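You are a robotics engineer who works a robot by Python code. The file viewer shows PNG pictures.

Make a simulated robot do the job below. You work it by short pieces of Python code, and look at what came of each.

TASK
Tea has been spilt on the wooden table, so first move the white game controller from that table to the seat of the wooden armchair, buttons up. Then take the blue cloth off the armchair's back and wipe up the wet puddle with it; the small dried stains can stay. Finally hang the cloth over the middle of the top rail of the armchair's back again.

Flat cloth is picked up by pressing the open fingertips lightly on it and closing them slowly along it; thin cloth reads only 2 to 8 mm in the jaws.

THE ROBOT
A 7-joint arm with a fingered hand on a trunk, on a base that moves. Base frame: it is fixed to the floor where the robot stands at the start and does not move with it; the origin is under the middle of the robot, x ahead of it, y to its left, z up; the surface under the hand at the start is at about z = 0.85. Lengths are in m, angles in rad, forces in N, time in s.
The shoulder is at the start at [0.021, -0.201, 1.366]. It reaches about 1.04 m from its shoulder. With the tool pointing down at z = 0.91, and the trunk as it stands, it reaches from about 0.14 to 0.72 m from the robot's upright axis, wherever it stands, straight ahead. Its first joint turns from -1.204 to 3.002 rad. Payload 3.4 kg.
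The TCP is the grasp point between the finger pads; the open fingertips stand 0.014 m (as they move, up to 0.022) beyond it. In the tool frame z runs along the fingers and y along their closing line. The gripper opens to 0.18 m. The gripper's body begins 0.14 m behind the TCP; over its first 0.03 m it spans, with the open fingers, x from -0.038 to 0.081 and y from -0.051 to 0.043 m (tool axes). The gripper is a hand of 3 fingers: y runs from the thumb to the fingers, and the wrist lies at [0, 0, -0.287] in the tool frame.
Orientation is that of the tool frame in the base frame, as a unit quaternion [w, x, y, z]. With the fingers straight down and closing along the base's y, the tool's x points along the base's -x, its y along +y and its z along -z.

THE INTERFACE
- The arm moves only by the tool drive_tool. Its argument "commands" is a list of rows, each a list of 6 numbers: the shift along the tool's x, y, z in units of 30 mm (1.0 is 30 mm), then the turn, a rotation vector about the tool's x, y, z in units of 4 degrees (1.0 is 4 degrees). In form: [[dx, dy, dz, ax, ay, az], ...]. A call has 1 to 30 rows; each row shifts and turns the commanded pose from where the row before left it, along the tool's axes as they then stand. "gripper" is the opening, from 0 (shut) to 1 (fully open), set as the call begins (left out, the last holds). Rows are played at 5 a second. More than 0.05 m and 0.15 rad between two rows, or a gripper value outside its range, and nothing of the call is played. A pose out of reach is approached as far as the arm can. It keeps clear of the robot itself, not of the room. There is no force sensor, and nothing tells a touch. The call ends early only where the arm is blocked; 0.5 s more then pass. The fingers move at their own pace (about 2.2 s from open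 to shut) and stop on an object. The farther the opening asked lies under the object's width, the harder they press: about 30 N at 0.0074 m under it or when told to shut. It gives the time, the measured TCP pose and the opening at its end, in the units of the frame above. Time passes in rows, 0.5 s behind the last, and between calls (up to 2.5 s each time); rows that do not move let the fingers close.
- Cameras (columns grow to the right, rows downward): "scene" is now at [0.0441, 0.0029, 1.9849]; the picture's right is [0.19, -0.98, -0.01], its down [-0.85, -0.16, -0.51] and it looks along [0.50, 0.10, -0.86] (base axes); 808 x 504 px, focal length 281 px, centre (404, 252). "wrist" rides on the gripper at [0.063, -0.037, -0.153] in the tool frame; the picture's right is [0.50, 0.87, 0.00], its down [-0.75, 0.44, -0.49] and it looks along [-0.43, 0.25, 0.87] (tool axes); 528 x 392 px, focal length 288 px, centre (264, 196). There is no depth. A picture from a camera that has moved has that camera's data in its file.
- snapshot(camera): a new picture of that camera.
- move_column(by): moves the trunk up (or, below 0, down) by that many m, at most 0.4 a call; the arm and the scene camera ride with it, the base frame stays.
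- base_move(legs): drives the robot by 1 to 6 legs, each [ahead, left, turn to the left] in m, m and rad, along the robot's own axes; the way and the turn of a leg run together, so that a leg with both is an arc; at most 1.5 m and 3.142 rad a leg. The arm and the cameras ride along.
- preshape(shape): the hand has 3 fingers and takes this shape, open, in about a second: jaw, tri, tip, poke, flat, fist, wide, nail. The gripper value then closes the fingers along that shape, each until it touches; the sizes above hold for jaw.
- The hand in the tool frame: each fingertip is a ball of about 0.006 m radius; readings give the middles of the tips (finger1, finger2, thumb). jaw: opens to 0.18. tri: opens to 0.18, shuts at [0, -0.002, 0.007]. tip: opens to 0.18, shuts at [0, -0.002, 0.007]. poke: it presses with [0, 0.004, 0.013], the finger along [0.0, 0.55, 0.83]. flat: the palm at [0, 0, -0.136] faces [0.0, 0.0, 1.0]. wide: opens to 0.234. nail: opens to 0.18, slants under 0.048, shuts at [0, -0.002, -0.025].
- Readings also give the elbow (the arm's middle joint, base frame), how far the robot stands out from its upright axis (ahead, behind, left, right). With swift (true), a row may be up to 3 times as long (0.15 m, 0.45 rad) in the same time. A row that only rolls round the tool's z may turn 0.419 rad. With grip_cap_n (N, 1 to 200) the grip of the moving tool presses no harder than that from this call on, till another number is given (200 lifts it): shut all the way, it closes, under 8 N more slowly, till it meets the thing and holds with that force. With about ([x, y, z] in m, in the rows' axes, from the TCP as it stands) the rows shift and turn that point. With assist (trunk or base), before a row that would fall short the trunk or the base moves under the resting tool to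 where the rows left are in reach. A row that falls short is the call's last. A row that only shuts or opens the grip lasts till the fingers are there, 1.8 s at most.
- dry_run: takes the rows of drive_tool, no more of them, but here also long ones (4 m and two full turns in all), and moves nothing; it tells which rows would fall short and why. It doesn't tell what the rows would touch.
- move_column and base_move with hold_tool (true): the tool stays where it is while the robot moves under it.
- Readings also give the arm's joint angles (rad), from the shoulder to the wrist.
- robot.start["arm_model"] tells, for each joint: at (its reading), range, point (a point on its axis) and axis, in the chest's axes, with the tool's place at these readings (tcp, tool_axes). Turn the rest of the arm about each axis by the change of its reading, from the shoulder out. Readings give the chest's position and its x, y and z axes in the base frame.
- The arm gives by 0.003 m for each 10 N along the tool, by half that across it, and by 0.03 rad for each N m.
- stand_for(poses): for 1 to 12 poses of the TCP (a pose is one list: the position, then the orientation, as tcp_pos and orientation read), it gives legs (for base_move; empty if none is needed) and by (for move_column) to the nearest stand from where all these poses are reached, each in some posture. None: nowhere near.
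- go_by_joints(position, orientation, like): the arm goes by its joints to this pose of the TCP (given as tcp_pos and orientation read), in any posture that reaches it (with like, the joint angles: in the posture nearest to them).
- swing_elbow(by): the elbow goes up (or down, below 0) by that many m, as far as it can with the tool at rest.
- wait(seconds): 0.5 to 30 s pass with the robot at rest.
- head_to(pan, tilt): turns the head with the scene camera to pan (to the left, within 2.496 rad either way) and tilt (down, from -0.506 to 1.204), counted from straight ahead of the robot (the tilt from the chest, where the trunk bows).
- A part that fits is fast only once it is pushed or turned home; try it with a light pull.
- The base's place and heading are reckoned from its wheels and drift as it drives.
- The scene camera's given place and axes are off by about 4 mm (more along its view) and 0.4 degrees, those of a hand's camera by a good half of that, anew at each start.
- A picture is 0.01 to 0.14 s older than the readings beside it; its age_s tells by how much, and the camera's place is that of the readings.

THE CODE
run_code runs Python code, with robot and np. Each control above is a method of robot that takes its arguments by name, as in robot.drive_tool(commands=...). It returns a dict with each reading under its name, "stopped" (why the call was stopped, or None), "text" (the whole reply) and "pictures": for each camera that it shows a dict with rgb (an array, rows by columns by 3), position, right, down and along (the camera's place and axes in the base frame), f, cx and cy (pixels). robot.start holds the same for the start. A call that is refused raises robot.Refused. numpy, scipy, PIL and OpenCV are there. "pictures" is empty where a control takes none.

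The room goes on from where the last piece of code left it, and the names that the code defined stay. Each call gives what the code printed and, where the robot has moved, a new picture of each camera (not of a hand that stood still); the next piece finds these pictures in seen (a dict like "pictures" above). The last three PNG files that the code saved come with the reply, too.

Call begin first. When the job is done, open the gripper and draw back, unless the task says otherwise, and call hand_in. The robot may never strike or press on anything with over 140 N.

Request:
begin()

```text
The code runs in /workdir/runs/start0.
clock: 0.0
tcp_pos: [0.4977, -0.2637, 1.1473]
orientation: [-0.001, 0.0, 1.0, 0.0]
width: 0.1798
shape: jaw
fingertips: [[0.0826, 0.0474, 0.0065], [-0.083, 0.0475, 0.0073], [-0.0001, -0.0959, 0.0072]]
joint angles: [1.422, 1.021, -1.185, 2.108, 1.632, -1.834, -0.492]
elbow: [0.2459, -0.5153, 1.3439]
trunk travel left (down, up): [-0.472, 0.071]
robot x, y, heading: [-0.0, -0.0007, -0.007]
stands out: [0.59, 0.256, 0.239, 0.598]
chest position: [0.0043, -0.007, 1.365]
chest axes: [[1.0, 0.0, -0.0052], [0.0, 1.0, 0.0049], [0.0052, -0.0049, 1.0]]
head pan, tilt: [0.187, 1.037]
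at 0 s; pictures: scene, wrist
```

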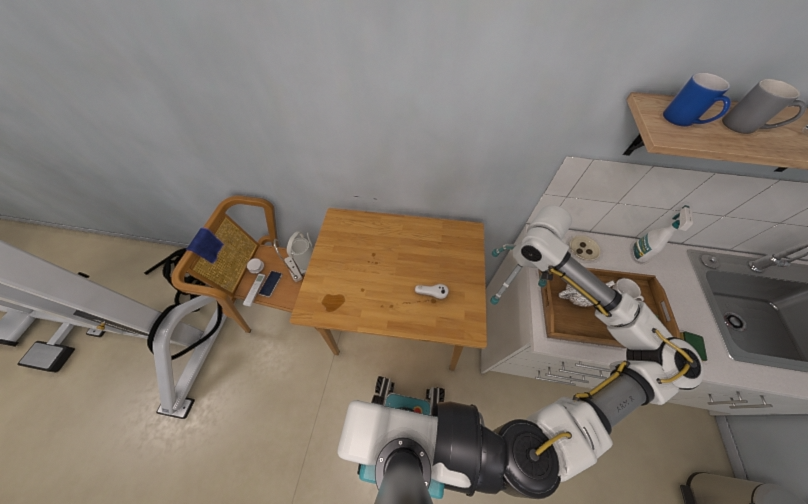

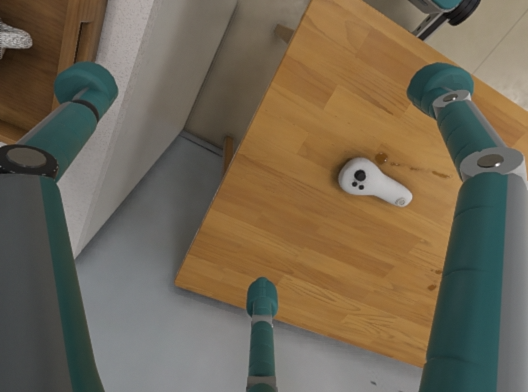

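```python
import numpy as np, cv2
from PIL import Image
s=robot.start
for k,v in s.items():
    if k not in('pictures','text'): print(k,v)
for k,p in s['pictures'].items():
    print(k,{a:b for a,b in p.items() if a!='rgb'})
def crop(p,box,sc,name):
    im=Image.fromarray(p['rgb']).crop(box)
    im=im.resize((int(im.width*sc),int(im.height*sc)),Image.BICUBIC)
    im.save(name)
crop(s['pictures']['scene'],(150,170,510,380),4,'a.png')
crop(s['pictures']['wrist'],(0,0,528,392),2.5,'b.png')
```

```text
stopped None
clock 0.0
tcp_pos [0.4977, -0.2637, 1.1473]
orientation [-0.001, 0.0, 1.0, 0.0]
width 0.1798
shape jaw
fingertips [[0.0826, 0.0474, 0.0065], [-0.083, 0.0475, 0.0073], [-0.0001, -0.0959, 0.0072]]
joint angles [1.422, 1.021, -1.185, 2.108, 1.632, -1.834, -0.492]
elbow [0.2459, -0.5153, 1.3439]
trunk travel left (down, up) [-0.472, 0.071]
robot x, y, heading [-0.0, -0.0007, -0.007]
stands out [0.59, 0.256, 0.239, 0.598]
chest position [0.0043, -0.007, 1.365]
chest axes [[1.0, 0.0, -0.0052], [0.0, 1.0, 0.0049], [0.0052, -0.0049, 1.0]]
head pan, tilt [0.187, 1.037]
arm_model {'at': [1.42297, 1.02137, -1.18473, 2.10836, 1.63258, -1.83486, -0.49166], 'range': [[-1.15192, 2.96706], [-0.40143, 2.56563], [-2.56563, 2.56563], [0.03491, 2.51327], [-2.86234, 2.86234], [-2.00713, 2.00713], [-3.00197, 3.00197]], 'point': [[0.0165, -0.1194, 0.0012], [0.0165, -0.1943, 0.0015], [0.0762, -0.2928, -0.0067], [0.2422, -0.507, -0.0177], [0.3218, -0.4256, 0.0136], [0.4899, -0.2508, 0.0762], [0.4903, -0.2512, 0.0212]], 'axis': [[0.0, -1.0, 0.0049], [-0.1448, -0.0048, -0.9895], [0.5167, -0.8532, -0.0715], [-0.1836, -0.192, 0.9641], [0.4537, 0.8535, 0.2564], [0.8817, -0.4717, 0.01], [0.0066, -0.0089, -0.9999]], 'slides': [False, False, False, False, False, False, False], 'tcp': [0.4918, -0.2533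, -0.211], 'tool_axes': [[-1.0, -0.0004, -0.0066], [-0.0003, 1.0, -0.0089], [0.0066, -0.0089, -0.9999]]}
scene {'position': array([0.0441, 0.0029, 1.9849]), 'right': array([ 0.186 , -0.9825, -0.0053]), 'down': array([-0.8466, -0.1575, -0.5084]), 'along': array([ 0.4986,  0.099 , -0.8611]), 'f': 281.3, 'cx': 404.0, 'cy': 252.0, 'age_s': 0.052}
wrist {'position': array([ 0.4356, -0.3013,  1.3014]), 'right': array([-0.5003,  0.8658,  0.002 ]), 'down': array([0.7542, 0.4347, 0.4922]), 'along': array([ 0.4252,  0.2477, -0.8705]), 'f': 287.5, 'cx': 264.0, 'cy': 196.0, 'age_s': 0.039}
at 0 s; pictures: a.png, b.png
```

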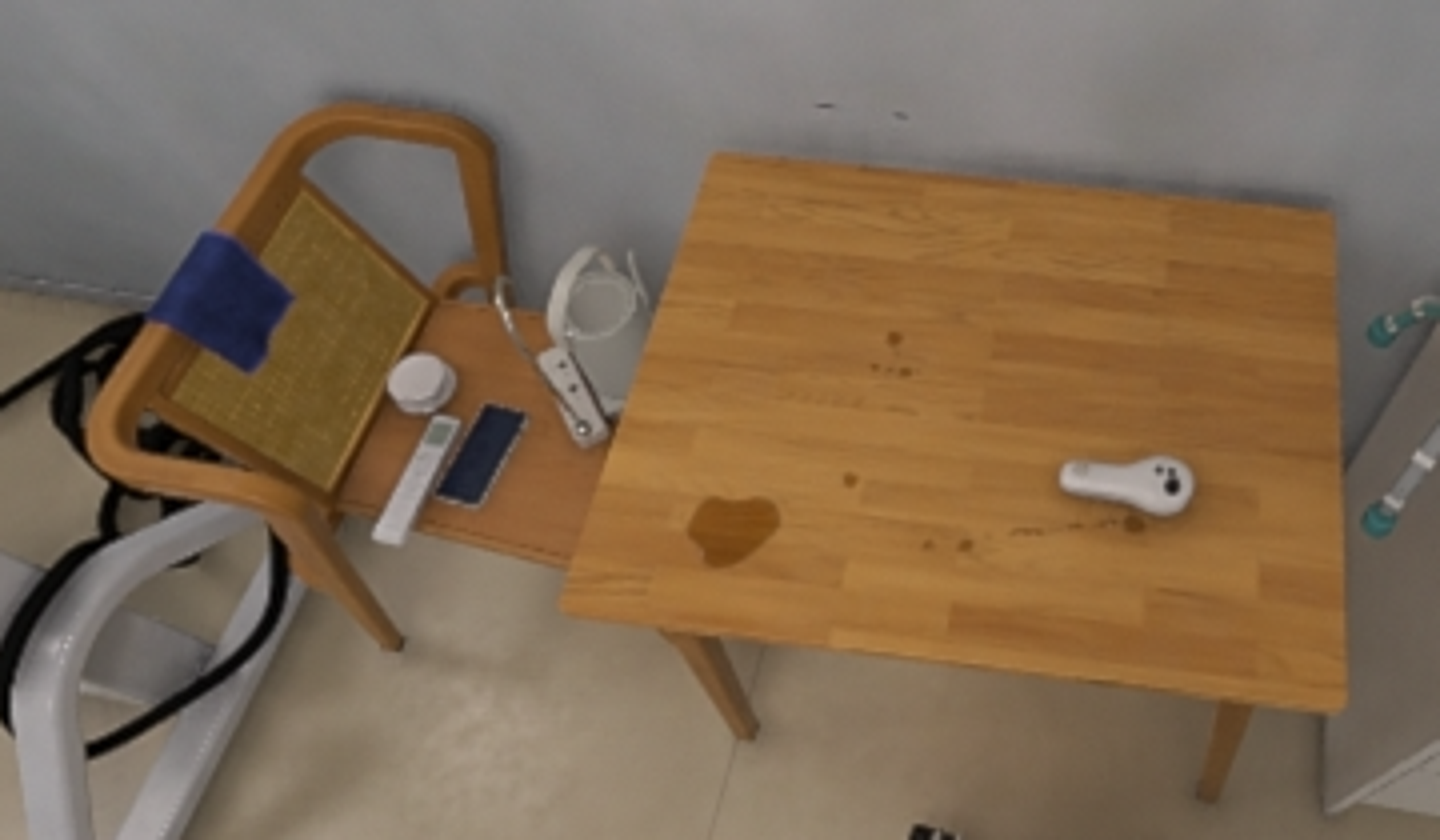

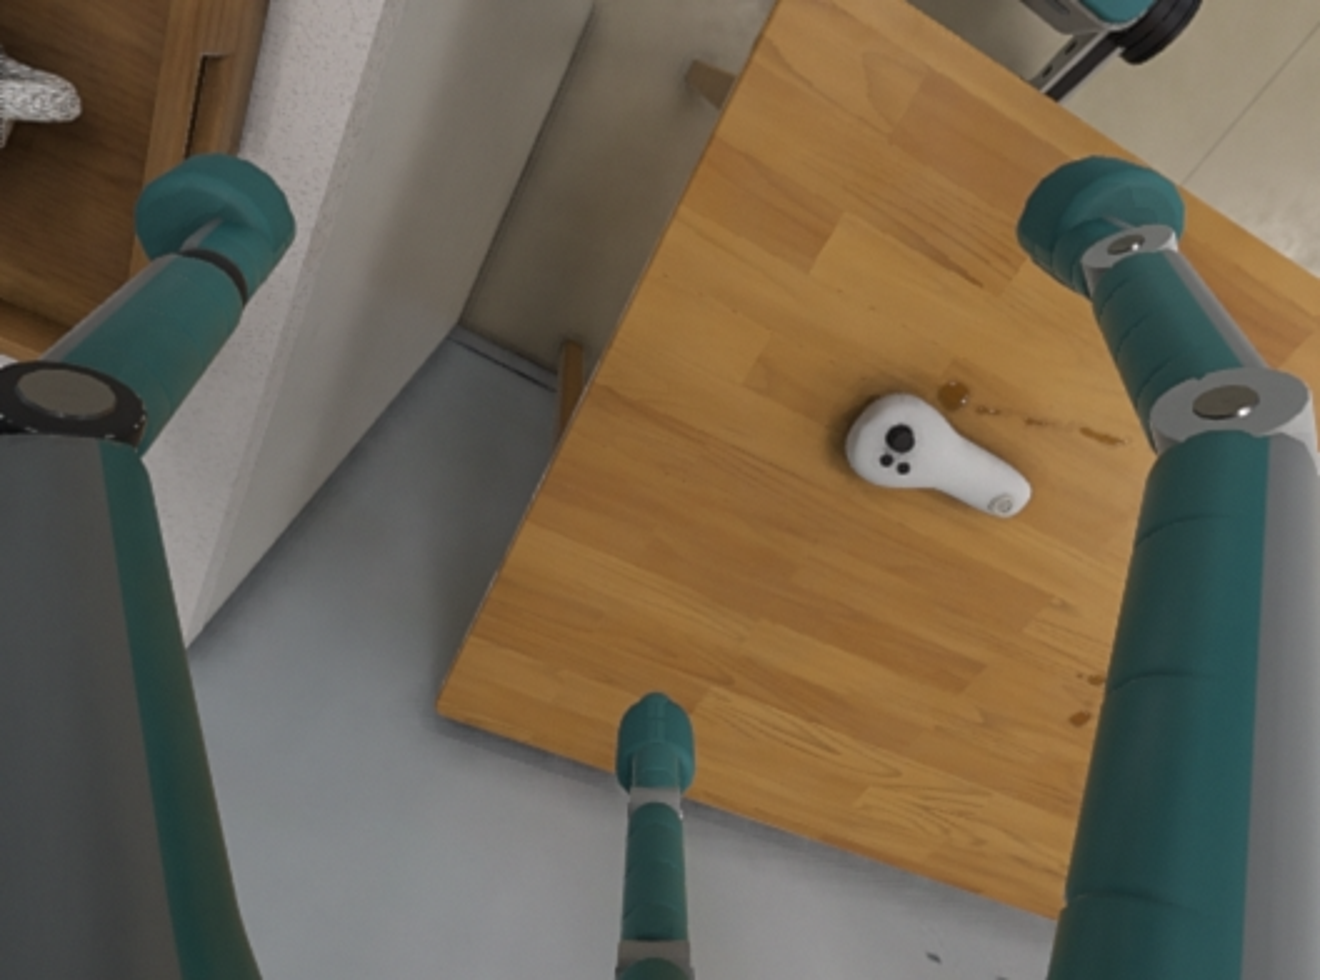

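```python
from scipy.spatial.transform import Rotation as Rot
np.set_printoptions(precision=4,suppress=True,linewidth=150)
def ray(p,u,v):
    d=p['along']+p['right']*(u-p['cx'])/p['f']+p['down']*(v-p['cy'])/p['f']
    return np.array(p['position']),d/np.linalg.norm(d)
def onz(p,u,v,z):
    o,d=ray(p,u,v); return o+d*(z-o[2])/d[2]
def tri(*obs):
    A=np.zeros((3,3));b=np.zeros(3);R=[]
    for p,u,v in obs:
        o,d=ray(p,u,v);M=np.eye(3)-np.outer(d,d);A+=M;b+=M@o;R.append((o,M))
    x=np.linalg.solve(A,b)
    return x,np.array([np.linalg.norm(M@(x-o)) for o,M in R])
def proj(p,X):
    d=np.array(X)-p['position'];z=d@p['along']
    return np.array([p['cx']+p['f']*(d@p['right'])/z,p['cy']+p['f']*(d@p['down'])/z])
S0=s['pictures']['scene'];W0=s['pictures']['wrist']
print(tri((S0,443,291.3),(W0,360,175.3)))
print(tri((S0,483.7,223.2),(W0,175.2,284.8)))
print(tri((S0,150+1134/4,170+524/4),(W0,954/2.5,395/2.5)))
print(tri((S0,150+895/4,170+339/4),(W0,1080/2.5,718/2.5)))
```

```text
(array([ 0.5283, -0.0666,  0.8788]), array([0.0026, 0.0026]))
(array([ 0.9404, -0.2279,  0.8509]), array([0.0035, 0.0035]))
(array([ 0.493 , -0.0341,  0.8403]), array([0.0024, 0.0024]))
(array([0.671 , 0.272 , 0.8405]), array([0.0045, 0.0045]))
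at 0 s; pictures: none, as the robot has not moved
```

```python
def c4(u,v): return 150+u/4,170+v/4
for n,(u,v) in dict(fl=(715,153),fr=(1335,213),nr=(1346,708),nl=(560,608),pud=(733,527),ch=(1165,486),ct=(1065,476)).items():
    print(n,onz(S0,*c4(u,v),0.85))
for n,(u,v) in dict(leg1=(748,738),leg2=(1208,800),chairleg=(397,648),cab=(1325,812)).items():
    print(n,onz(S0,*c4(u,v),0.0))
for n,(u,v) in dict(g1=(175,415),g2=(160,412),g3=(192,402),g4=(45,370),g5=(80,275),wall=(100,233),wall2=(0,217)).items():
    print(n,onz(S0,u,v,0.0))
r=robot.head_to(pan=0.9,tilt=0.95)
print(r['text'])
S1=r['pictures']['scene']
crop(S1,(250,130,560,380),4,'a.png')
```

```text
fl [0.8881 0.5646 0.85  ]
fr [ 0.9371 -0.2259  0.85  ]
nr [ 0.3373 -0.263   0.85  ]
nl [0.2889 0.5303 0.85  ]
pud [0.4051 0.3832 0.85  ]
ch [ 0.5359 -0.0618  0.85  ]
ct [0.5275 0.0463 0.85  ]
leg1 [0.321  0.5264 0.    ]
leg2 [ 0.3675 -0.2458  0.    ]
chairleg [0.3519 1.1801 0.    ]
cab [ 0.3847 -0.435   0.    ]
g1 [-0.2031  1.3951  0.    ]
g2 [-0.2059  1.4957  0.    ]
g3 [-0.1195  1.332   0.    ]
g4 [-0.1305  2.3954 -0.    ]
g5 [0.5204 2.6989 0.    ]
wall [ 0.9018  2.8349 -0.    ]
wall2 [0.8901 3.8451 0.    ]
clock: 1.5
tcp_pos: [0.4978, -0.2642, 1.147]
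orientation: [-0.001, 0.0, 1.0, 0.001]
width: 0.1798
shape: jaw
fingertips: [[0.0826, 0.0474, 0.0065], [-0.083, 0.0475, 0.0073], [-0.0001, -0.0959, 0.0072]]
joint angles: [1.422, 1.023, -1.185, 2.107, 1.634, -1.834, -0.494]
elbow: [0.2459, -0.5153, 1.3439]
trunk travel left (down, up): [-0.472, 0.071]
robot x, y, heading: [-0.0, -0.0007, -0.007]
stands out: [0.59, 0.256, 0.239, 0.599]
chest position: [0.0043, -0.007, 1.365]
chest axes: [[1.0, 0.0, -0.0052], [0.0, 1.0, 0.0049], [0.0052, -0.0049, 1.0]]
head pan, tilt: [0.901, 0.951]
Traceback (most recent call last):
  File "code3", line 11, in <module>
    S1=r['pictures']['scene']
       ~~~~~~~~~~~~~^^^^^^^^^
KeyError: 'scene'
at 1 s; pictures: scene, wrist
```

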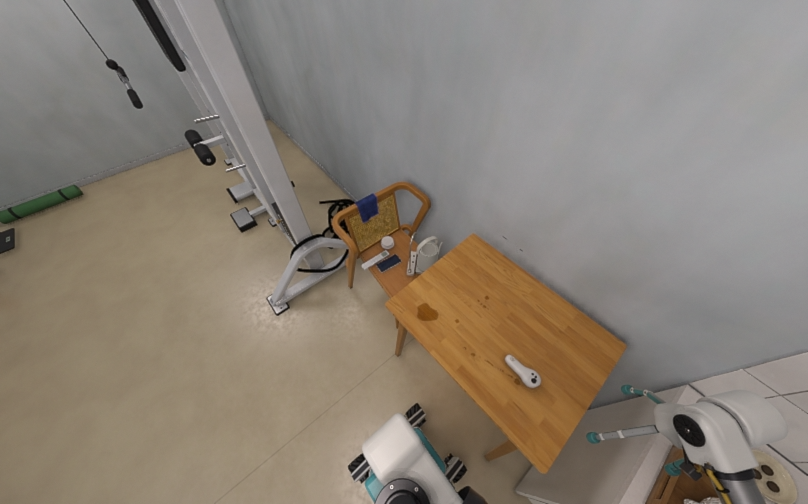

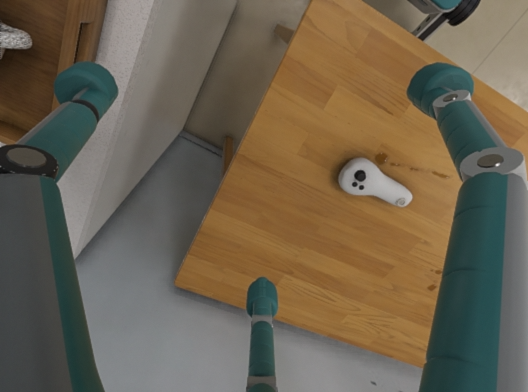

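```python
S1=seen['scene']
crop(S1,(300,160,480,340),6,'a.png')
print({a:b for a,b in S1.items() if a!='rgb'})
for n,(u,v) in dict(g1=(278,314),g2=(267,299),g3=(290,308),leg=(350,288),leg1=(398,356),wl=(415,405),wr=(466,467),wl2=(350,468)).items():
    print(n,onz(S1,u,v,0.0))
```

```text
{'position': array([0.0229, 0.0477, 1.9912]), 'right': array([ 0.7832, -0.6218, -0.005 ]), 'down': array([-0.5075, -0.6345, -0.583 ]), 'along': array([ 0.3593,  0.4591, -0.8125]), 'f': 281.3, 'cx': 404.0, 'cy': 252.0, 'age_s': 0.031}
g1 [-0.1964  1.3156  0.    ]
g2 [-0.2117  1.4869  0.    ]
g3 [-0.1042  1.3044  0.    ]
leg [0.3465 1.1651 0.    ]
leg1 [0.3231 0.5083 0.    ]
wl [0.2236 0.2058 0.    ]
wr [ 0.2507 -0.2099  0.    ]
wl2 [-0.2629  0.192   0.    ]
at 1 s; pictures: a.png
```

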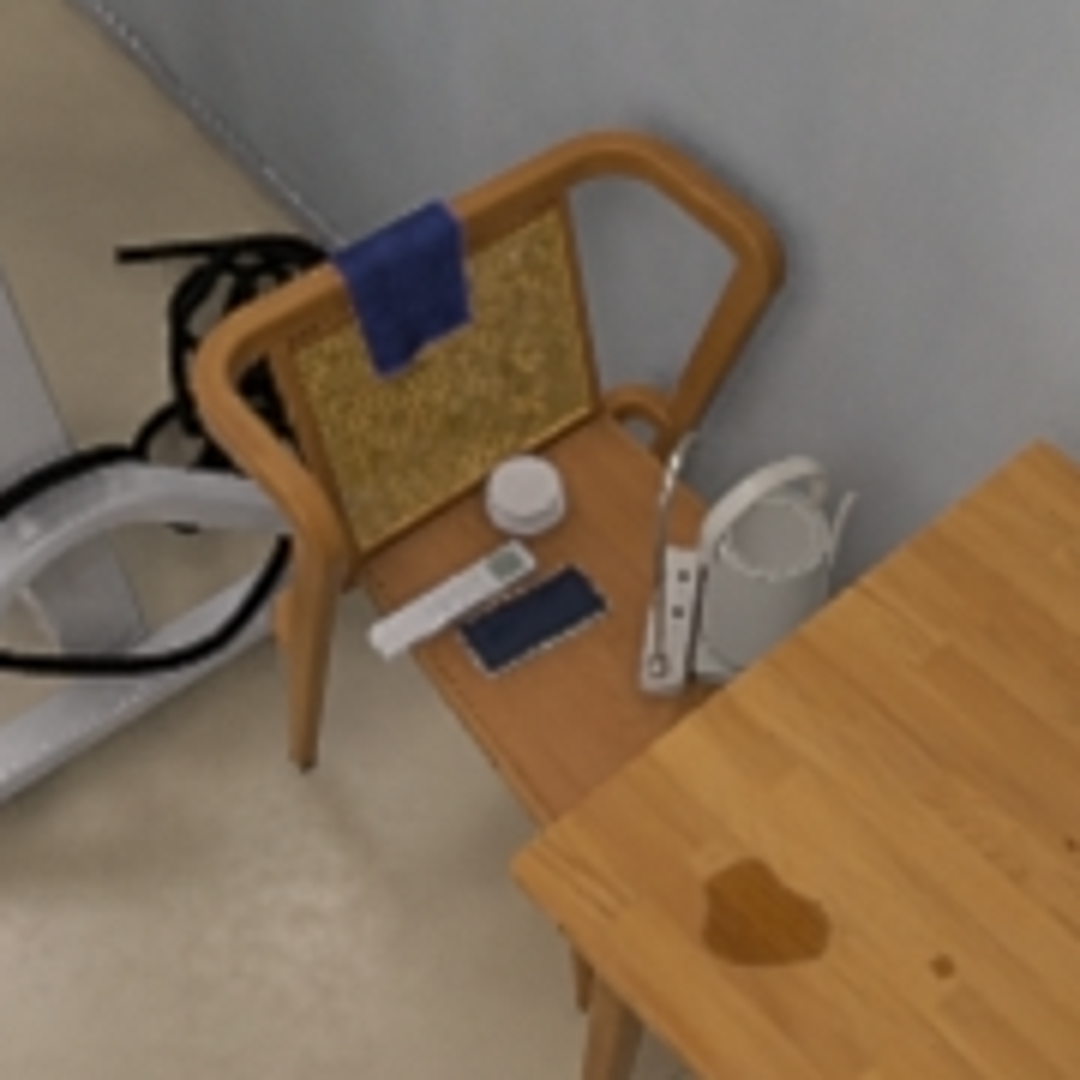

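```python
r=robot.base_move(legs=[[-0.05,0.4,0]])
print(r['text'])
r=robot.head_to(pan=0.6,tilt=1.1)
S2=robot.snapshot(camera='scene')['pictures']['scene']
W2=robot.snapshot(camera='wrist')['pictures']['wrist']
r=robot.base_move(legs=[[0,0.4,0]])
print(r['text'])
r=robot.head_to(pan=0.1,tilt=1.15)
S3=robot.snapshot(camera='scene')['pictures']['scene']
W3=robot.snapshot(camera='wrist')['pictures']['wrist']
crop(S2,(280,130,520,330),5,'a.png')
crop(S3,(280,130,520,330),5,'b.png')
crop(W2,(0,0,528,392),2,'c.png')
```

```text
clock: 4.5
tcp_pos: [0.4451, 0.1317, 1.148]
orientation: [-0.001, 0.003, 1.0, 0.0]
width: 0.1798
shape: jaw
fingertips: [[0.0826, 0.0474, 0.0065], [-0.083, 0.0475, 0.0073], [-0.0001, -0.0959, 0.0072]]
joint angles: [1.424, 1.019, -1.185, 2.107, 1.634, -1.836, -0.49]
elbow: [0.1946, -0.1166, 1.3439]
trunk travel left (down, up): [-0.472, 0.071]
robot x, y, heading: [-0.0492, 0.3986, -0.009]
stands out: [0.591, 0.264, 0.254, 0.597]
chest position: [-0.0459, 0.3917, 1.3659]
chest axes: [[1.0, -0.0063, -0.0053], [0.0063, 1.0, 0.0042], [0.0052, -0.0042, 1.0]]
head pan, tilt: [0.901, 0.951]
clock: 8.3
tcp_pos: [0.445, 0.5187, 1.146]
orientation: [0.0, 0.004, 1.0, 0.002]
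width: 0.1798
shape: jaw
fingertips: [[0.0826, 0.0474, 0.0065], [-0.083, 0.0475, 0.0073], [-0.0001, -0.0959, 0.0072]]
joint angles: [1.421, 1.026, -1.183, 2.107, 1.634, -1.833, -0.497]
elbow: [0.1887, 0.2765, 1.342]
trunk travel left (down, up): [-0.472, 0.071]
robot x, y, heading: [-0.047, 0.793, -0.011]
stands out: [0.59, 0.266, 0.262, 0.603]
chest position: [-0.0461, 0.7802, 1.3645]
chest axes: [[1.0, -0.0074, -0.0052], [0.0075, 0.9999, 0.0074], [0.0051, -0.0075, 1.0]]
head pan, tilt: [0.6, 1.1]
at 10 s; pictures: scene, wrist, a.png, b.png, c.png
```

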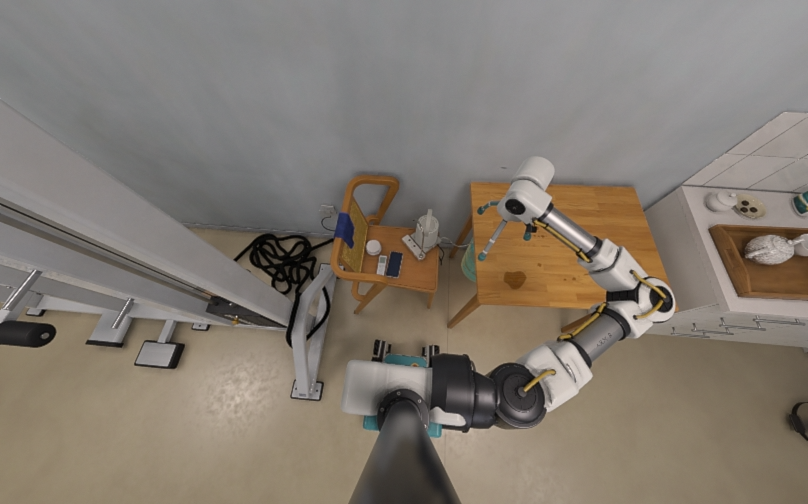

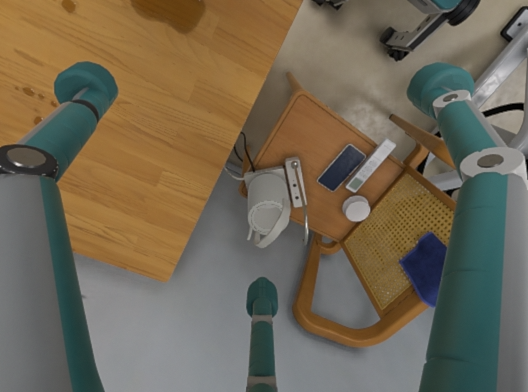

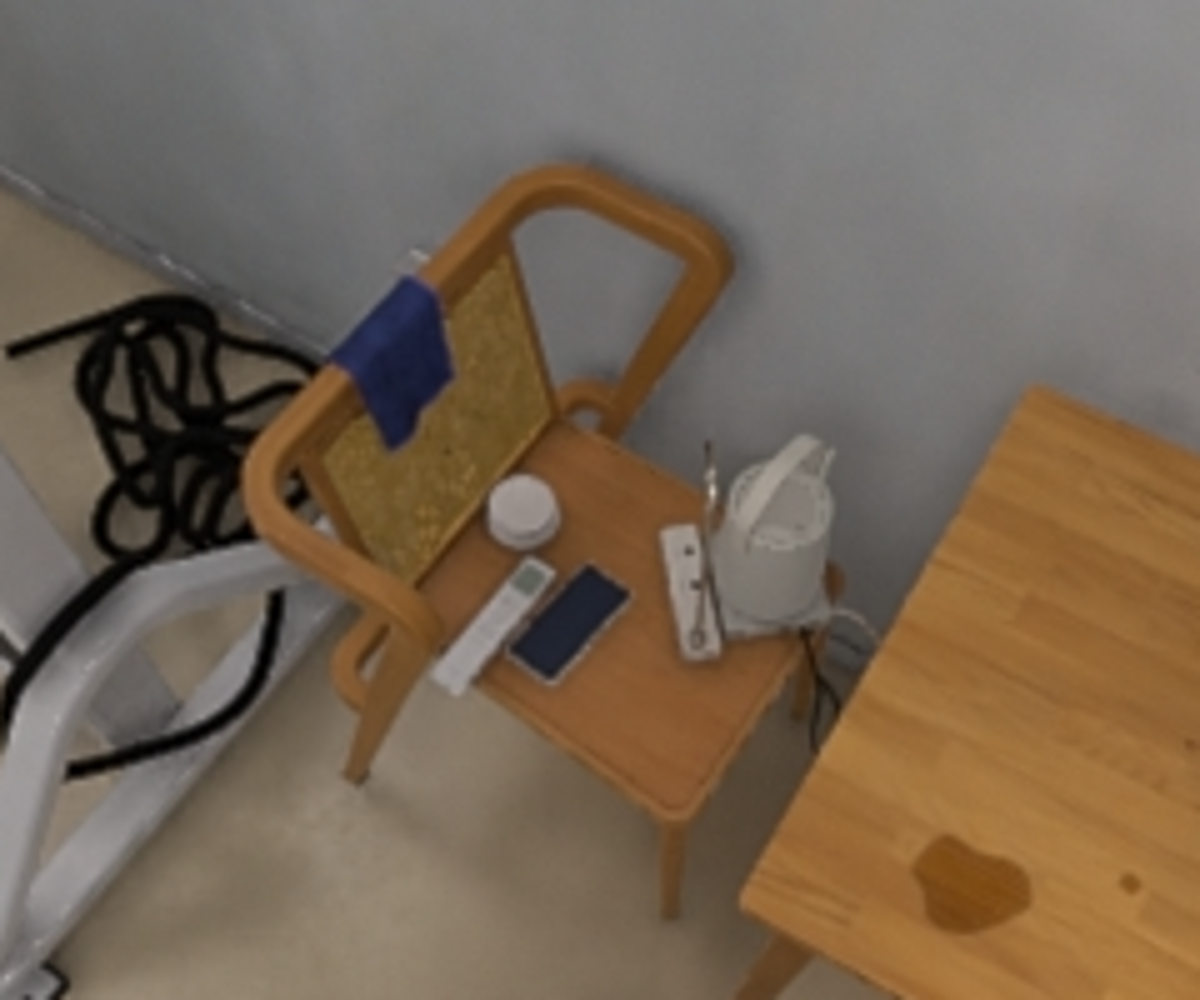

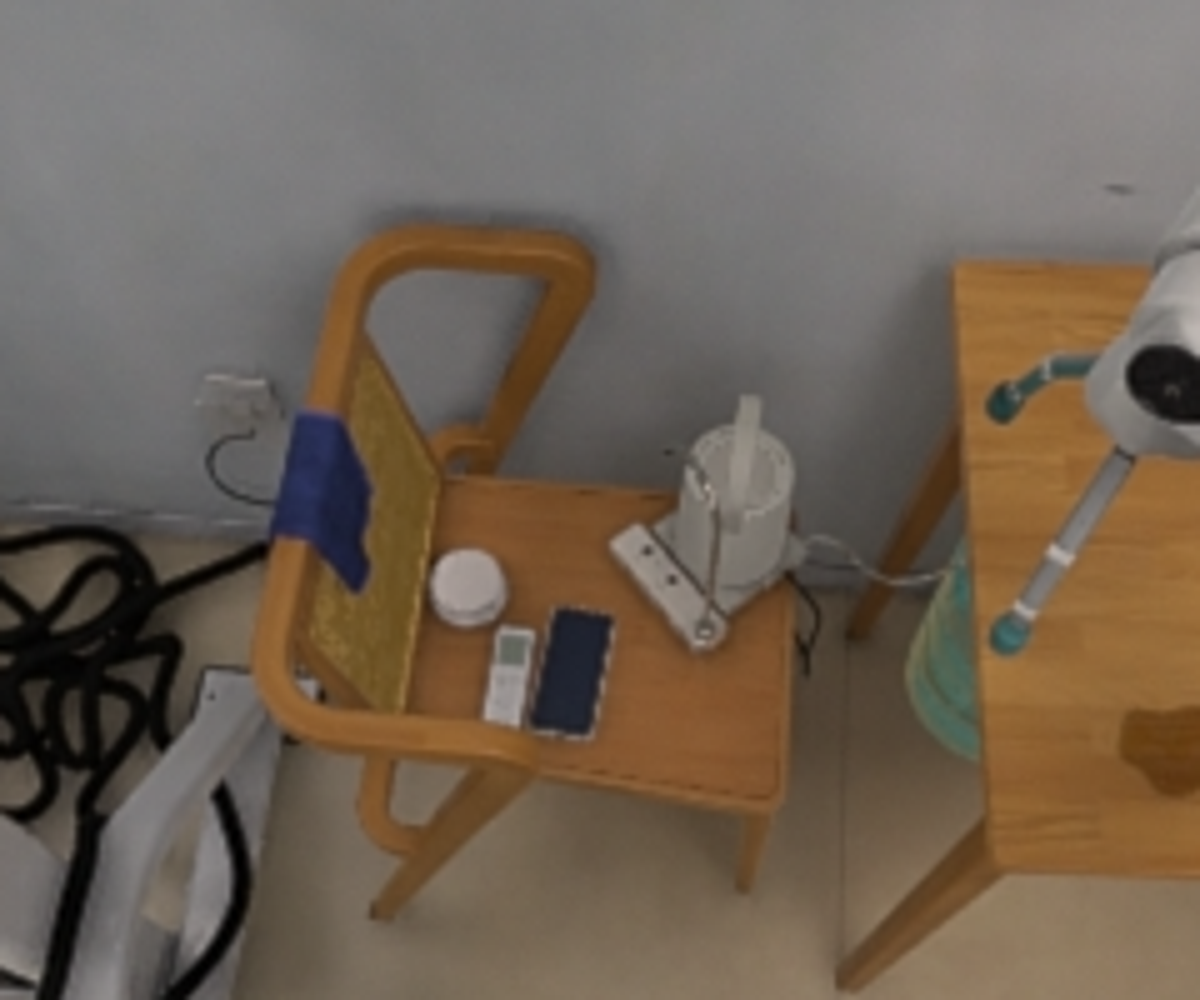

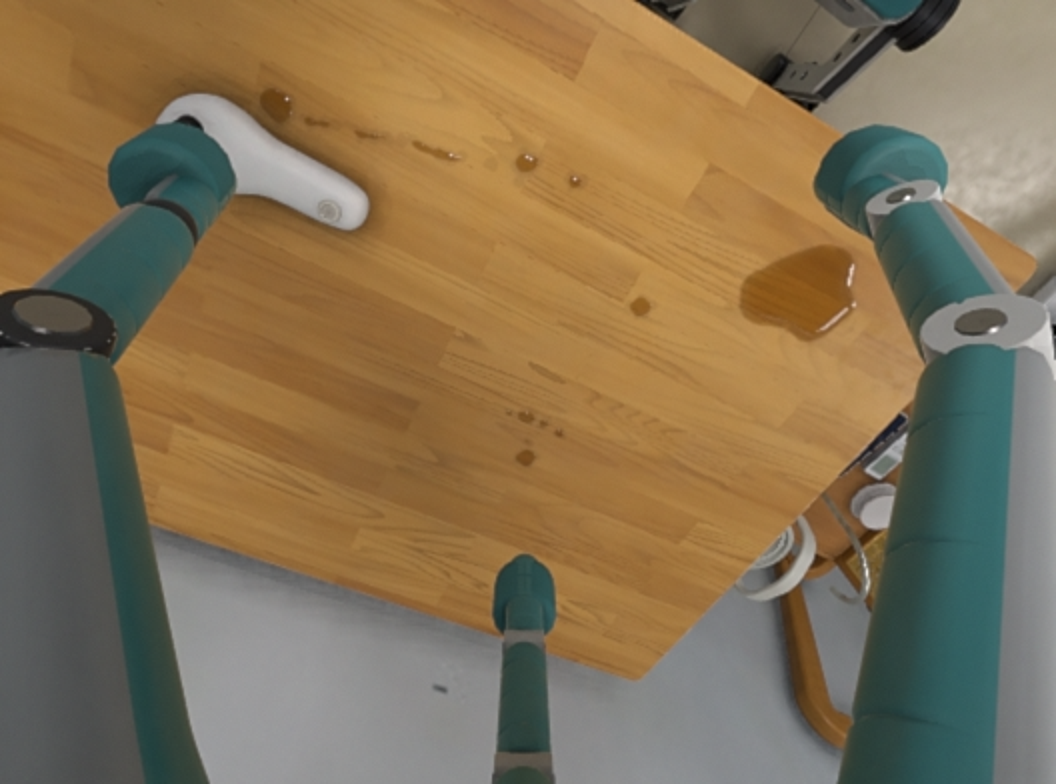

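```python
def c5(u,v): return 280+u/5,130+v/5
def c6(u,v): return 300+u/6,160+v/6
crop(W3,(220,60,480,360),4,'a.png')
P={
'seat_nearfront':[(S2,*c5(678,822)),(S3,*c5(778,810))],
'phone_far_front':[(S2,*c5(631,592)),(S3,*c5(615,615)),(S1,*c6(608,604))],
'phone_near_front':[(S2,*c5(552,685)),(S3,*c5(592,740)),(S1,*c6(492,677))],
'base_knob':[(S2,*c5(697,637)),(S3,*c5(706,629)),(S1,*c6(657,665))],
'cloth_top_far':[(S2,*c5(408,277)),(S3,*c5(303,412))],
'cloth_top_near':[(S2,*c5(332,360)),(S3,*c5(273,535))],
'cloth_low_near':[(S2,*c5(393,450)),(S3,*c5(358,592)),(S1,*c6(385,378))],
'cloth_low_far':[(S2,*c5(455,375)),(S3,*c5(372,488)),(S1,*c6(471,318))],
'kettle_top':[(S2,*c5(808,437)),(S3,*c5(750,398))],
'tap_end':[(S2,*c5(708,443)),(S3,*c5(668,452))],
'table_nl':[(S2,*c5(742,903)),(S3,*c5(995,868)),(S1,*c6(512,862))],
'table_fl':[(S2,*c5(1033,387)),(S3,*c5(955,264)),(S1,*c6(1040,438))],
'seat_far_back':[(S2,*c5(556,422)),(S3,*c5(443,477)),(S1,*c6(603,412))],
}
for k,v in P.items(): print(k,*tri(*v))
```

```text
seat_nearfront [0.4329 0.6613 0.4521] [0.0015 0.0015]
phone_far_front [0.6408 0.8639 0.4709] [0.0004 0.0019 0.0022]
phone_near_front [0.4923 0.8765 0.4542] [0.0009 0.0009 0.0013]
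base_knob [0.622  0.7577 0.4981] [0.0012 0.0011 0.0019]
cloth_top_far [0.6677 1.1626 0.8276] [0.0027 0.0027]
cloth_top_near [0.5475 1.1729 0.8071] [0.0008 0.0008]
cloth_low_near [0.5487 1.1156 0.6837] [0.0019 0.0028 0.0029]
cloth_low_far [0.6607 1.1161 0.6972] [0.0011 0.0032 0.0028]
kettle_top [0.7859 0.7351 0.7327] [0.0001 0.0001]
tap_end [0.7086 0.8142 0.7472] [0.0026 0.0026]
table_nl [0.284  0.5191 0.8594] [0.0016 0.0033 0.0026]
table_fl [0.87   0.5517 0.8686] [0.0017 0.0015 0.0028]
seat_far_back [0.8115 1.0939 0.4512] [0.0064 0.0056 0.0008]
at 10 s; pictures: a.png
```

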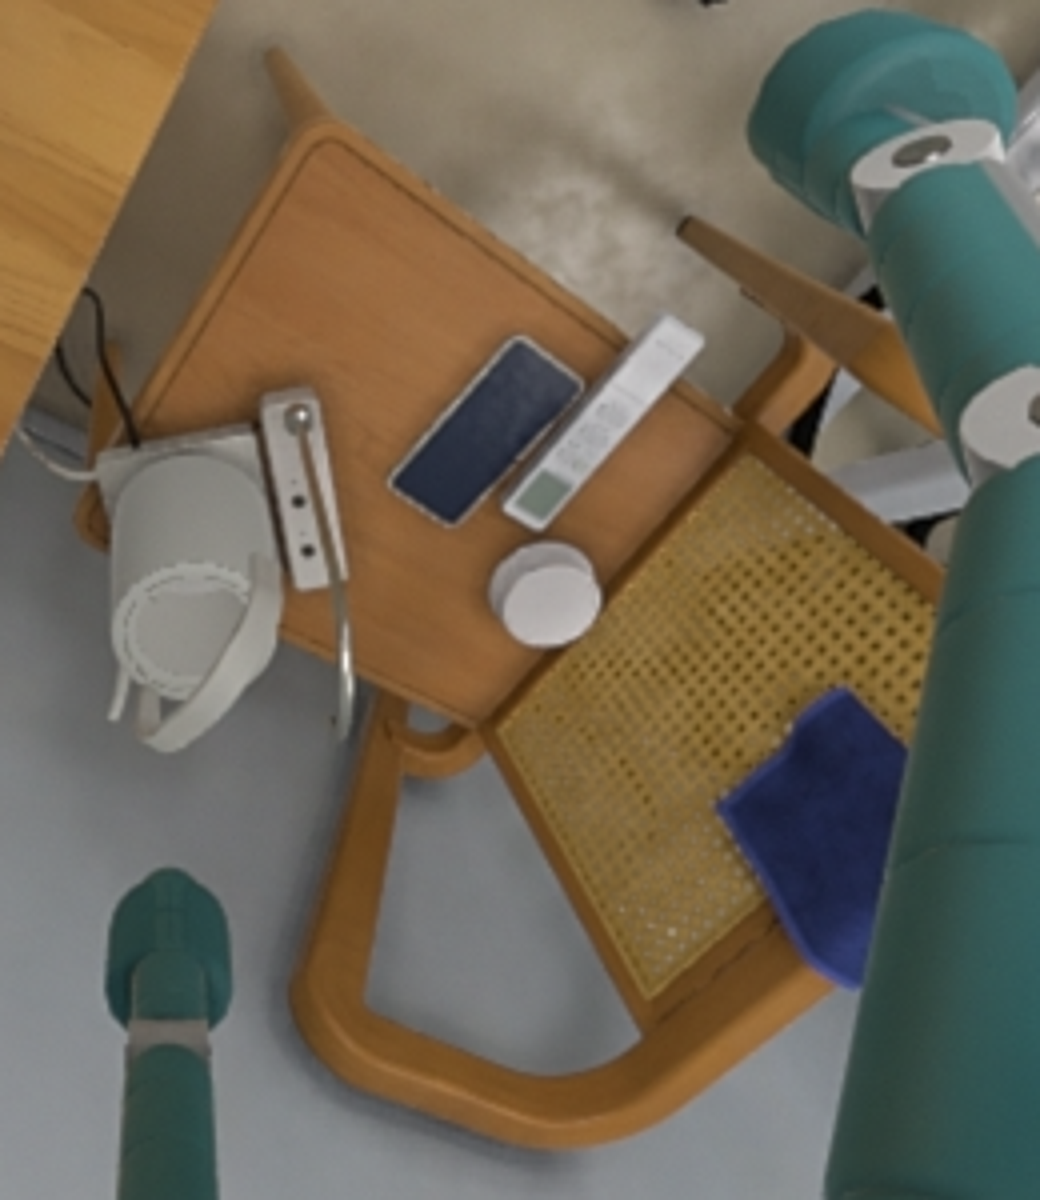

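```python
ST={}
def upd(r):
    for k,v in r.items():
        if k not in('pictures','text'): ST[k]=v
    return r
def q2R(q): return Rot.from_quat([q[1],q[2],q[3],q[0]]).as_matrix()
def R2q(R):
    q=Rot.from_matrix(R).as_quat(); return [float(q[3]),float(q[0]),float(q[1]),float(q[2])]
def cur(): return np.array(ST['tcp_pos'],float),q2R(ST['orientation'])
R0=np.array([[-1,0,0],[0,1,0],[0,0,-1.]])
def Rz(a): return Rot.from_euler('z',a,degrees=True).as_matrix()
def Rx(a): return Rot.from_euler('x',a,degrees=True).as_matrix()
def Ry(a): return Rot.from_euler('y',a,degrees=True).as_matrix()
def down(yaw): return Rz(yaw)@R0
def rows_for(wps,step=0.03,astep=0.1,start=None):
    p,R=start if start is not None else cur()
    rows=[]
    for w in wps:
        p1=np.array(w[0],float); R1=R if w[1] is None else w[1]
        st=w[2] if len(w)>2 else step
        rv=Rot.from_matrix(R.T@R1).as_rotvec()
        n=max(1,int(np.ceil(np.linalg.norm(p1-p)/st-1e-6)),int(np.ceil(np.linalg.norm(rv)/astep-1e-6)))
        dp=(p1-p)/n; dR=Rot.from_rotvec(rv/n).as_matrix()
        for i in range(n):
            rows.append([float(x) for x in list(R.T@dp/0.03)+list(rv/n/np.radians(4))])
            R=R@dR
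        p=p1;R=R1
    return rows
def brief():
    p,R=cur()
    print('t',ST['clock'],'tcp',p,'z',R[:,2],'y',R[:,1],'w',ST['width'],'stopped',ST.get('stopped'))
    print('   q',ST['joint angles'],'elbow',ST['elbow'],'base',ST['robot x, y, heading'],'trunk',ST['trunk travel left (down, up)'])
def go(wps,step=0.03,astep=0.1,quiet=False,**kw):
    rows=rows_for(wps,step,astep)
    for i in range(0,len(rows),30):
        r=upd(robot.drive_tool(commands=rows[i:i+30],**kw))
        if r['stopped']: print(r['text']);break
    if not quiet: brief()
    return r
def dry(wps,step=0.03,astep=0.1):
    rows=rows_for(wps,step,astep)
    if len(rows)>30: rows=rows_for(wps,step*len(rows)/24,astep*len(rows)/24)
    r=robot.dry_run(commands=rows); print(r['text']); return r
def snap(c): return robot.snapshot(camera=c)['pictures'][c]
def grip(g,n=1,**kw):
    r=upd(robot.drive_tool(commands=[[0]*6]*n,gripper=g,**kw)); brief(); print('   tips',ST['fingertips']); return r
upd(robot.wait(seconds=0.5)); brief()
dry([([0.47,0.72,1.1],down(0)),([0.47,0.72,0.9],down(0))])
for yaw in (0,90,-90,180):
    print(yaw,robot.stand_for(poses=[[0.52,0.765,0.47]+R2q(down(yaw)),[0.52,0.765,0.7]+R2q(down(yaw))])['text'])
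```

```text
t 10.2 tcp [0.4452 0.5214 1.1467] z [-0.002  0.002 -1.   ] y [0.008 1.    0.002] w 0.1798 stopped None
   q [1.421, 1.023, -1.183, 2.107, 1.632, -1.834, -0.494] elbow [0.1908, 0.2756, 1.344] base [-0.0501, 0.7896, -0.009] trunk [-0.472, 0.071]
every row is in reach
fingertips at the last pose, as now bent (base frame): [[0.386, 0.771, 0.895], [0.552, 0.771, 0.895], [0.469, 0.627, 0.895]]
0 legs: []
by: -0.3
90 legs: []
by: -0.3
-90 legs: []
by: -0.3
180 legs: []
by: -0.3
at 10 s; pictures: scene, wrist
```

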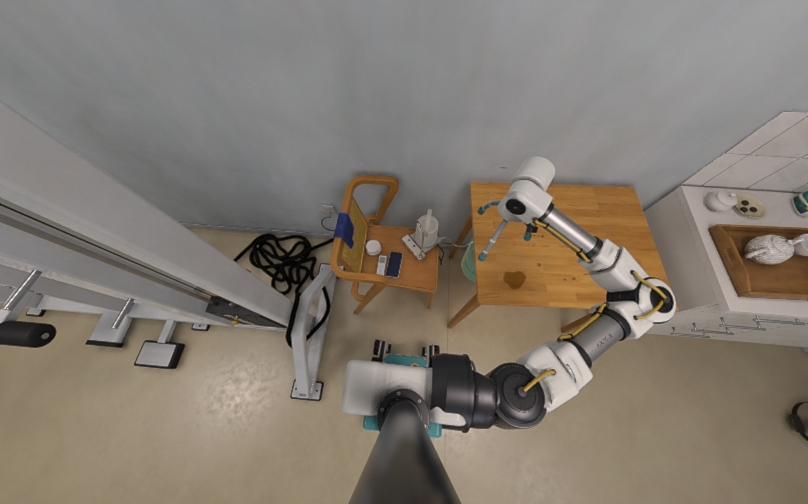

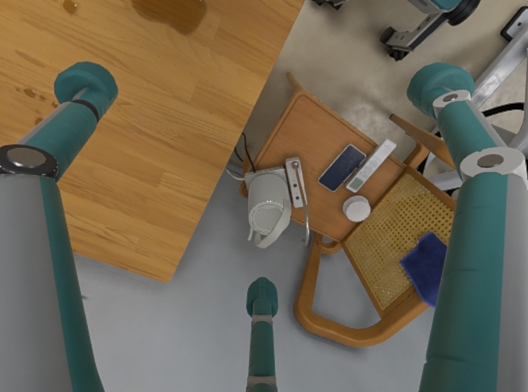

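```python
go([([0.42,0.72,1.1],down(0)),([0.42,0.72,0.92],down(0))])
W4=snap('wrist')
go([([0.42,0.72,1.0],down(0)),([0.47,0.98,1.0],down(0))])
W5=snap('wrist')
crop(W4,(0,0,528,392),2.5,'a.png');crop(W5,(0,0,528,392),2.5,'b.png')
```

```text
t 13.8 tcp [0.4204 0.7206 0.9216] z [-0.004  0.    -1.   ] y [0. 1. 0.] w 0.1798 stopped None
   q [1.155, 0.625, -1.538, 2.054, 1.173, -1.546, -0.148] elbow [0.2663, 0.3918, 1.2299] base [-0.0501, 0.7897, -0.009] trunk [-0.472, 0.071]
t 17.0 tcp [0.4694 0.9816 1.0014] z [ 0.004  0.    -1.   ] y [-0.002  1.    -0.   ] w 0.1798 stopped None
   q [1.318, -0.044, -1.48, 1.48, 1.299, -1.648, -0.077] elbow [0.3419, 0.6377, 1.2722] base [-0.0502, 0.7944, -0.004] trunk [-0.472, 0.071]
at 17 s; pictures: scene, wrist, a.png, b.png
```

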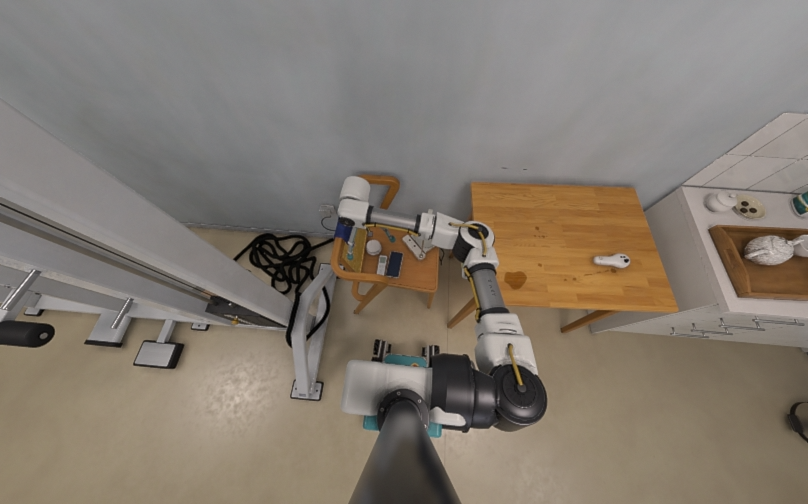

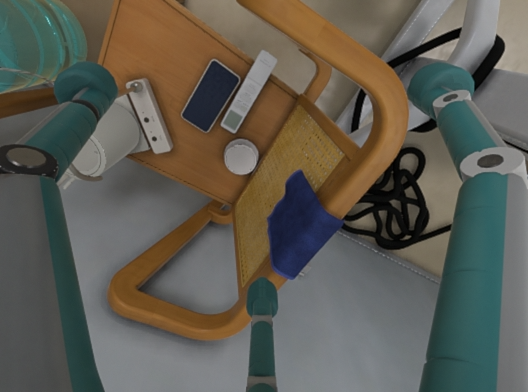

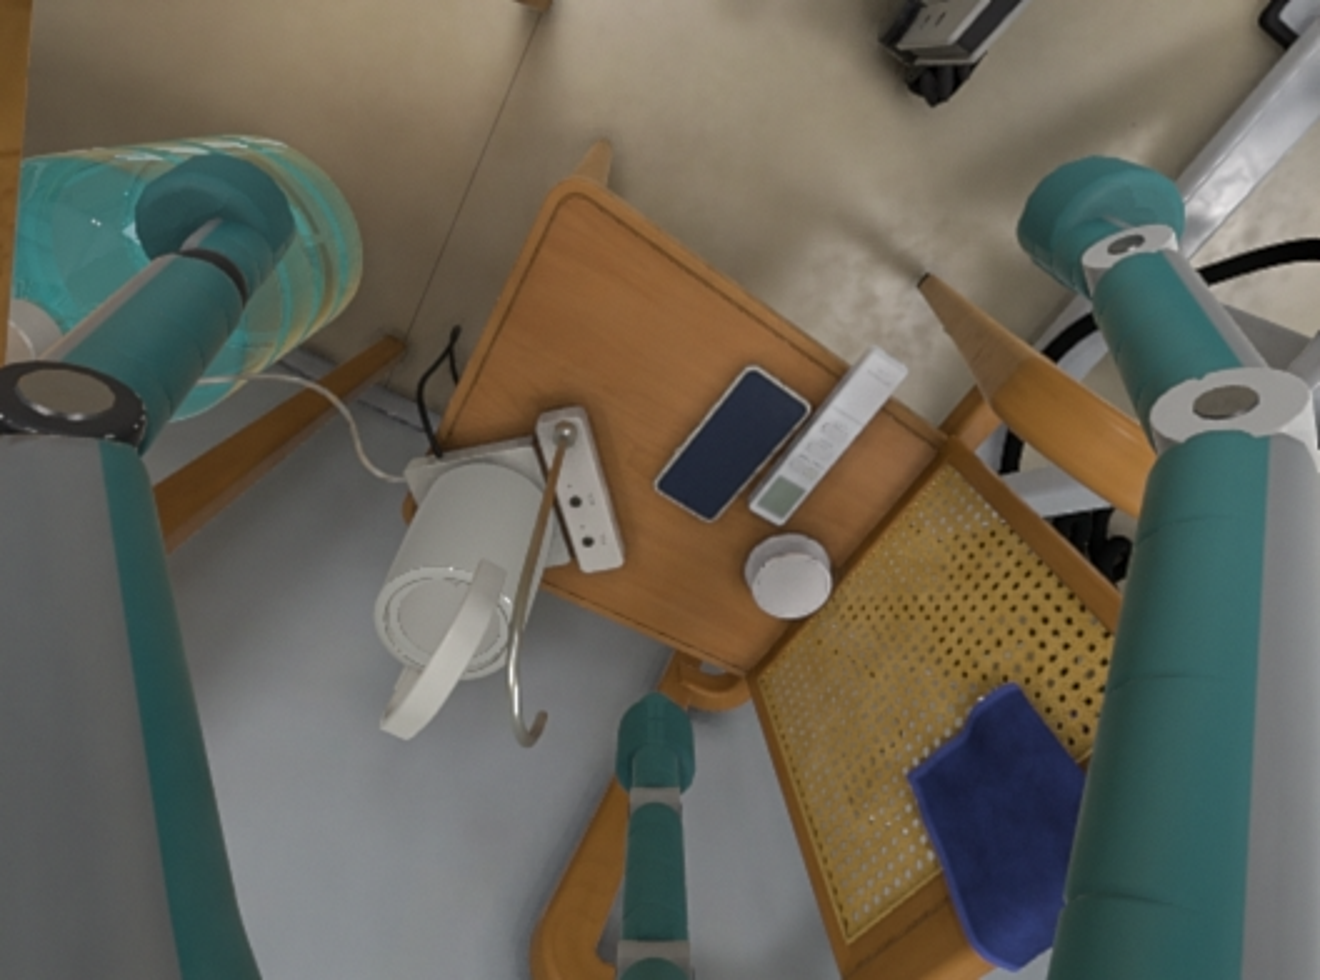

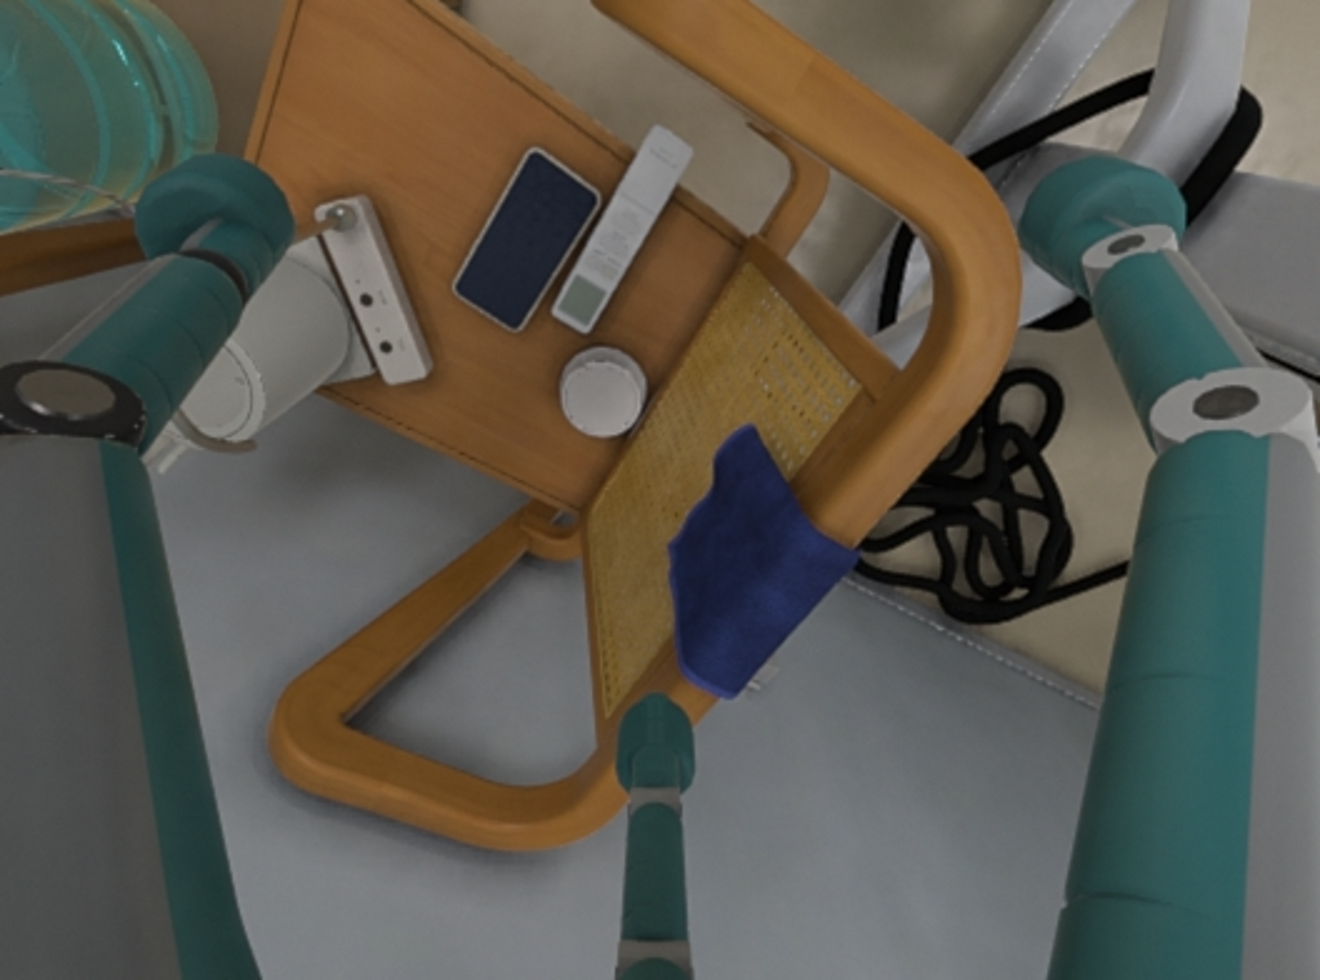

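```python
def w(u,v): return u/2.5,v/2.5
P={
'seat_far_back':[(W4,*w(748,676)),(W5,*w(583,513))],
'seat_near_back':[(W4,*w(943,440)),(W5,*w(750,238))],
'btn1':[(W4,*w(575,501)),(W5,*w(366,299))],
'btn2':[(W4,*w(588,541)),(W5,*w(386,347))],
'phoneA':[(W4,*w(751,366)),(W5,*w(535,147))],
'phoneB':[(W4,*w(654,485)),(W5,*w(453,288))],
'phoneC':[(W4,*w(710,521)),(W5,*w(517,332))],
'cloth_low_near':[(W4,*w(1012,684)),(W5,*w(751,424))],
'cloth_low_far':[(W4,*w(908,775)),(W5,*w(668,547))],
}
for k,v in P.items(): print(k,*tri(*v))
for n,(u,v) in dict(nf=(573,192),groove1=(700,285),groove2=(820,370),front1=(500,335),front2=(450,425),kb=(582,408),kb2=(537,417)).items():
    print(n,onz(W4,*w(u,v),0.45))
dry([([0.5,1.25,1.0],down(-30))])
dry([([0.5,1.25,1.0],down(-60))])
dry([([0.5,1.2,1.0],down(-90))])
```

```text
seat_far_back [0.8422 1.0897 0.4241] [0.0022 0.0022]
seat_near_back [0.4816 1.0887 0.4162] [0.0026 0.0026]
btn1 [0.7092 0.7911 0.4586] [0.0008 0.0008]
btn2 [0.7456 0.824  0.4579] [0.0006 0.0006]
phoneA [0.511  0.8727 0.4309] [0.0015 0.0015]
phoneB [0.6664 0.8567 0.4332] [0.001 0.001]
phoneC [0.6766 0.9304 0.4293] [0.0008 0.0008]
cloth_low_near [0.5638 1.1123 0.6725] [0.0014 0.0014]
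cloth_low_far [0.6903 1.1176 0.6653] [0.0003 0.0003]
nf [0.4571 0.6608 0.45  ]
groove1 [0.469  0.7886 0.45  ]
groove2 [0.4796 0.9234 0.45  ]
front1 [0.5955 0.6577 0.45  ]
front2 [0.6997 0.6521 0.45  ]
kb [0.6215 0.7526 0.45  ]
kb2 [0.6509 0.72   0.45  ]
would fall short: row 5, 6, 7, 8, 9, 10 (row 5: joint 2 at its end (1 is at the shoulder); short by 0.023 m and 0.052 rad; no clear posture reaches the last pose from here; it does with the base 0.141 m ahead and 0.141 to the left; with assist the robot looks for a place from which the rows are in reach)
fingertips at the last pose, as now bent (base frame): [[0.452, 1.334, 0.991], [0.596, 1.25, 0.992], [0.452, 1.168, 0.992]]
would fall short: row 5, 6, 7, 8, 9, 10, 11 (row 5: joint 2 at its end (1 is at the shoulder); short by 0.011 m and 0.035 rad; no clear posture reaches the last pose from here; it does with the base 0.141 m ahead and 0.141 to the left; with assist the robot looks for a place from which the rows are in reach)
fingertips at the last pose, as now bent (base frame): [[0.5, 1.346, 0.991], [0.583, 1.203, 0.992], [0.417, 1.203, 0.992]]
would fall short: row 9, 10, 11, 12, 13, 14, 15, 16 (row 9: joint 2 at its end (1 is at the shoulder); short by 0.013 m and 0.087 rad; no clear posture reaches the last pose from here; it does with the base 0.141 m ahead and 0.141 to the left; it does with the tool turned by [0.367, -0.367, 0.0] rad about the base axes; with assist the robot looks for a place from which the rows are in reach)
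fingertips at the last pose, as now bent (base frame): [[0.548, 1.283, 0.991], [0.548, 1.117, 0.991], [0.404, 1.2, 0.991]]
at 17 s; pictures: scene, wrist
```

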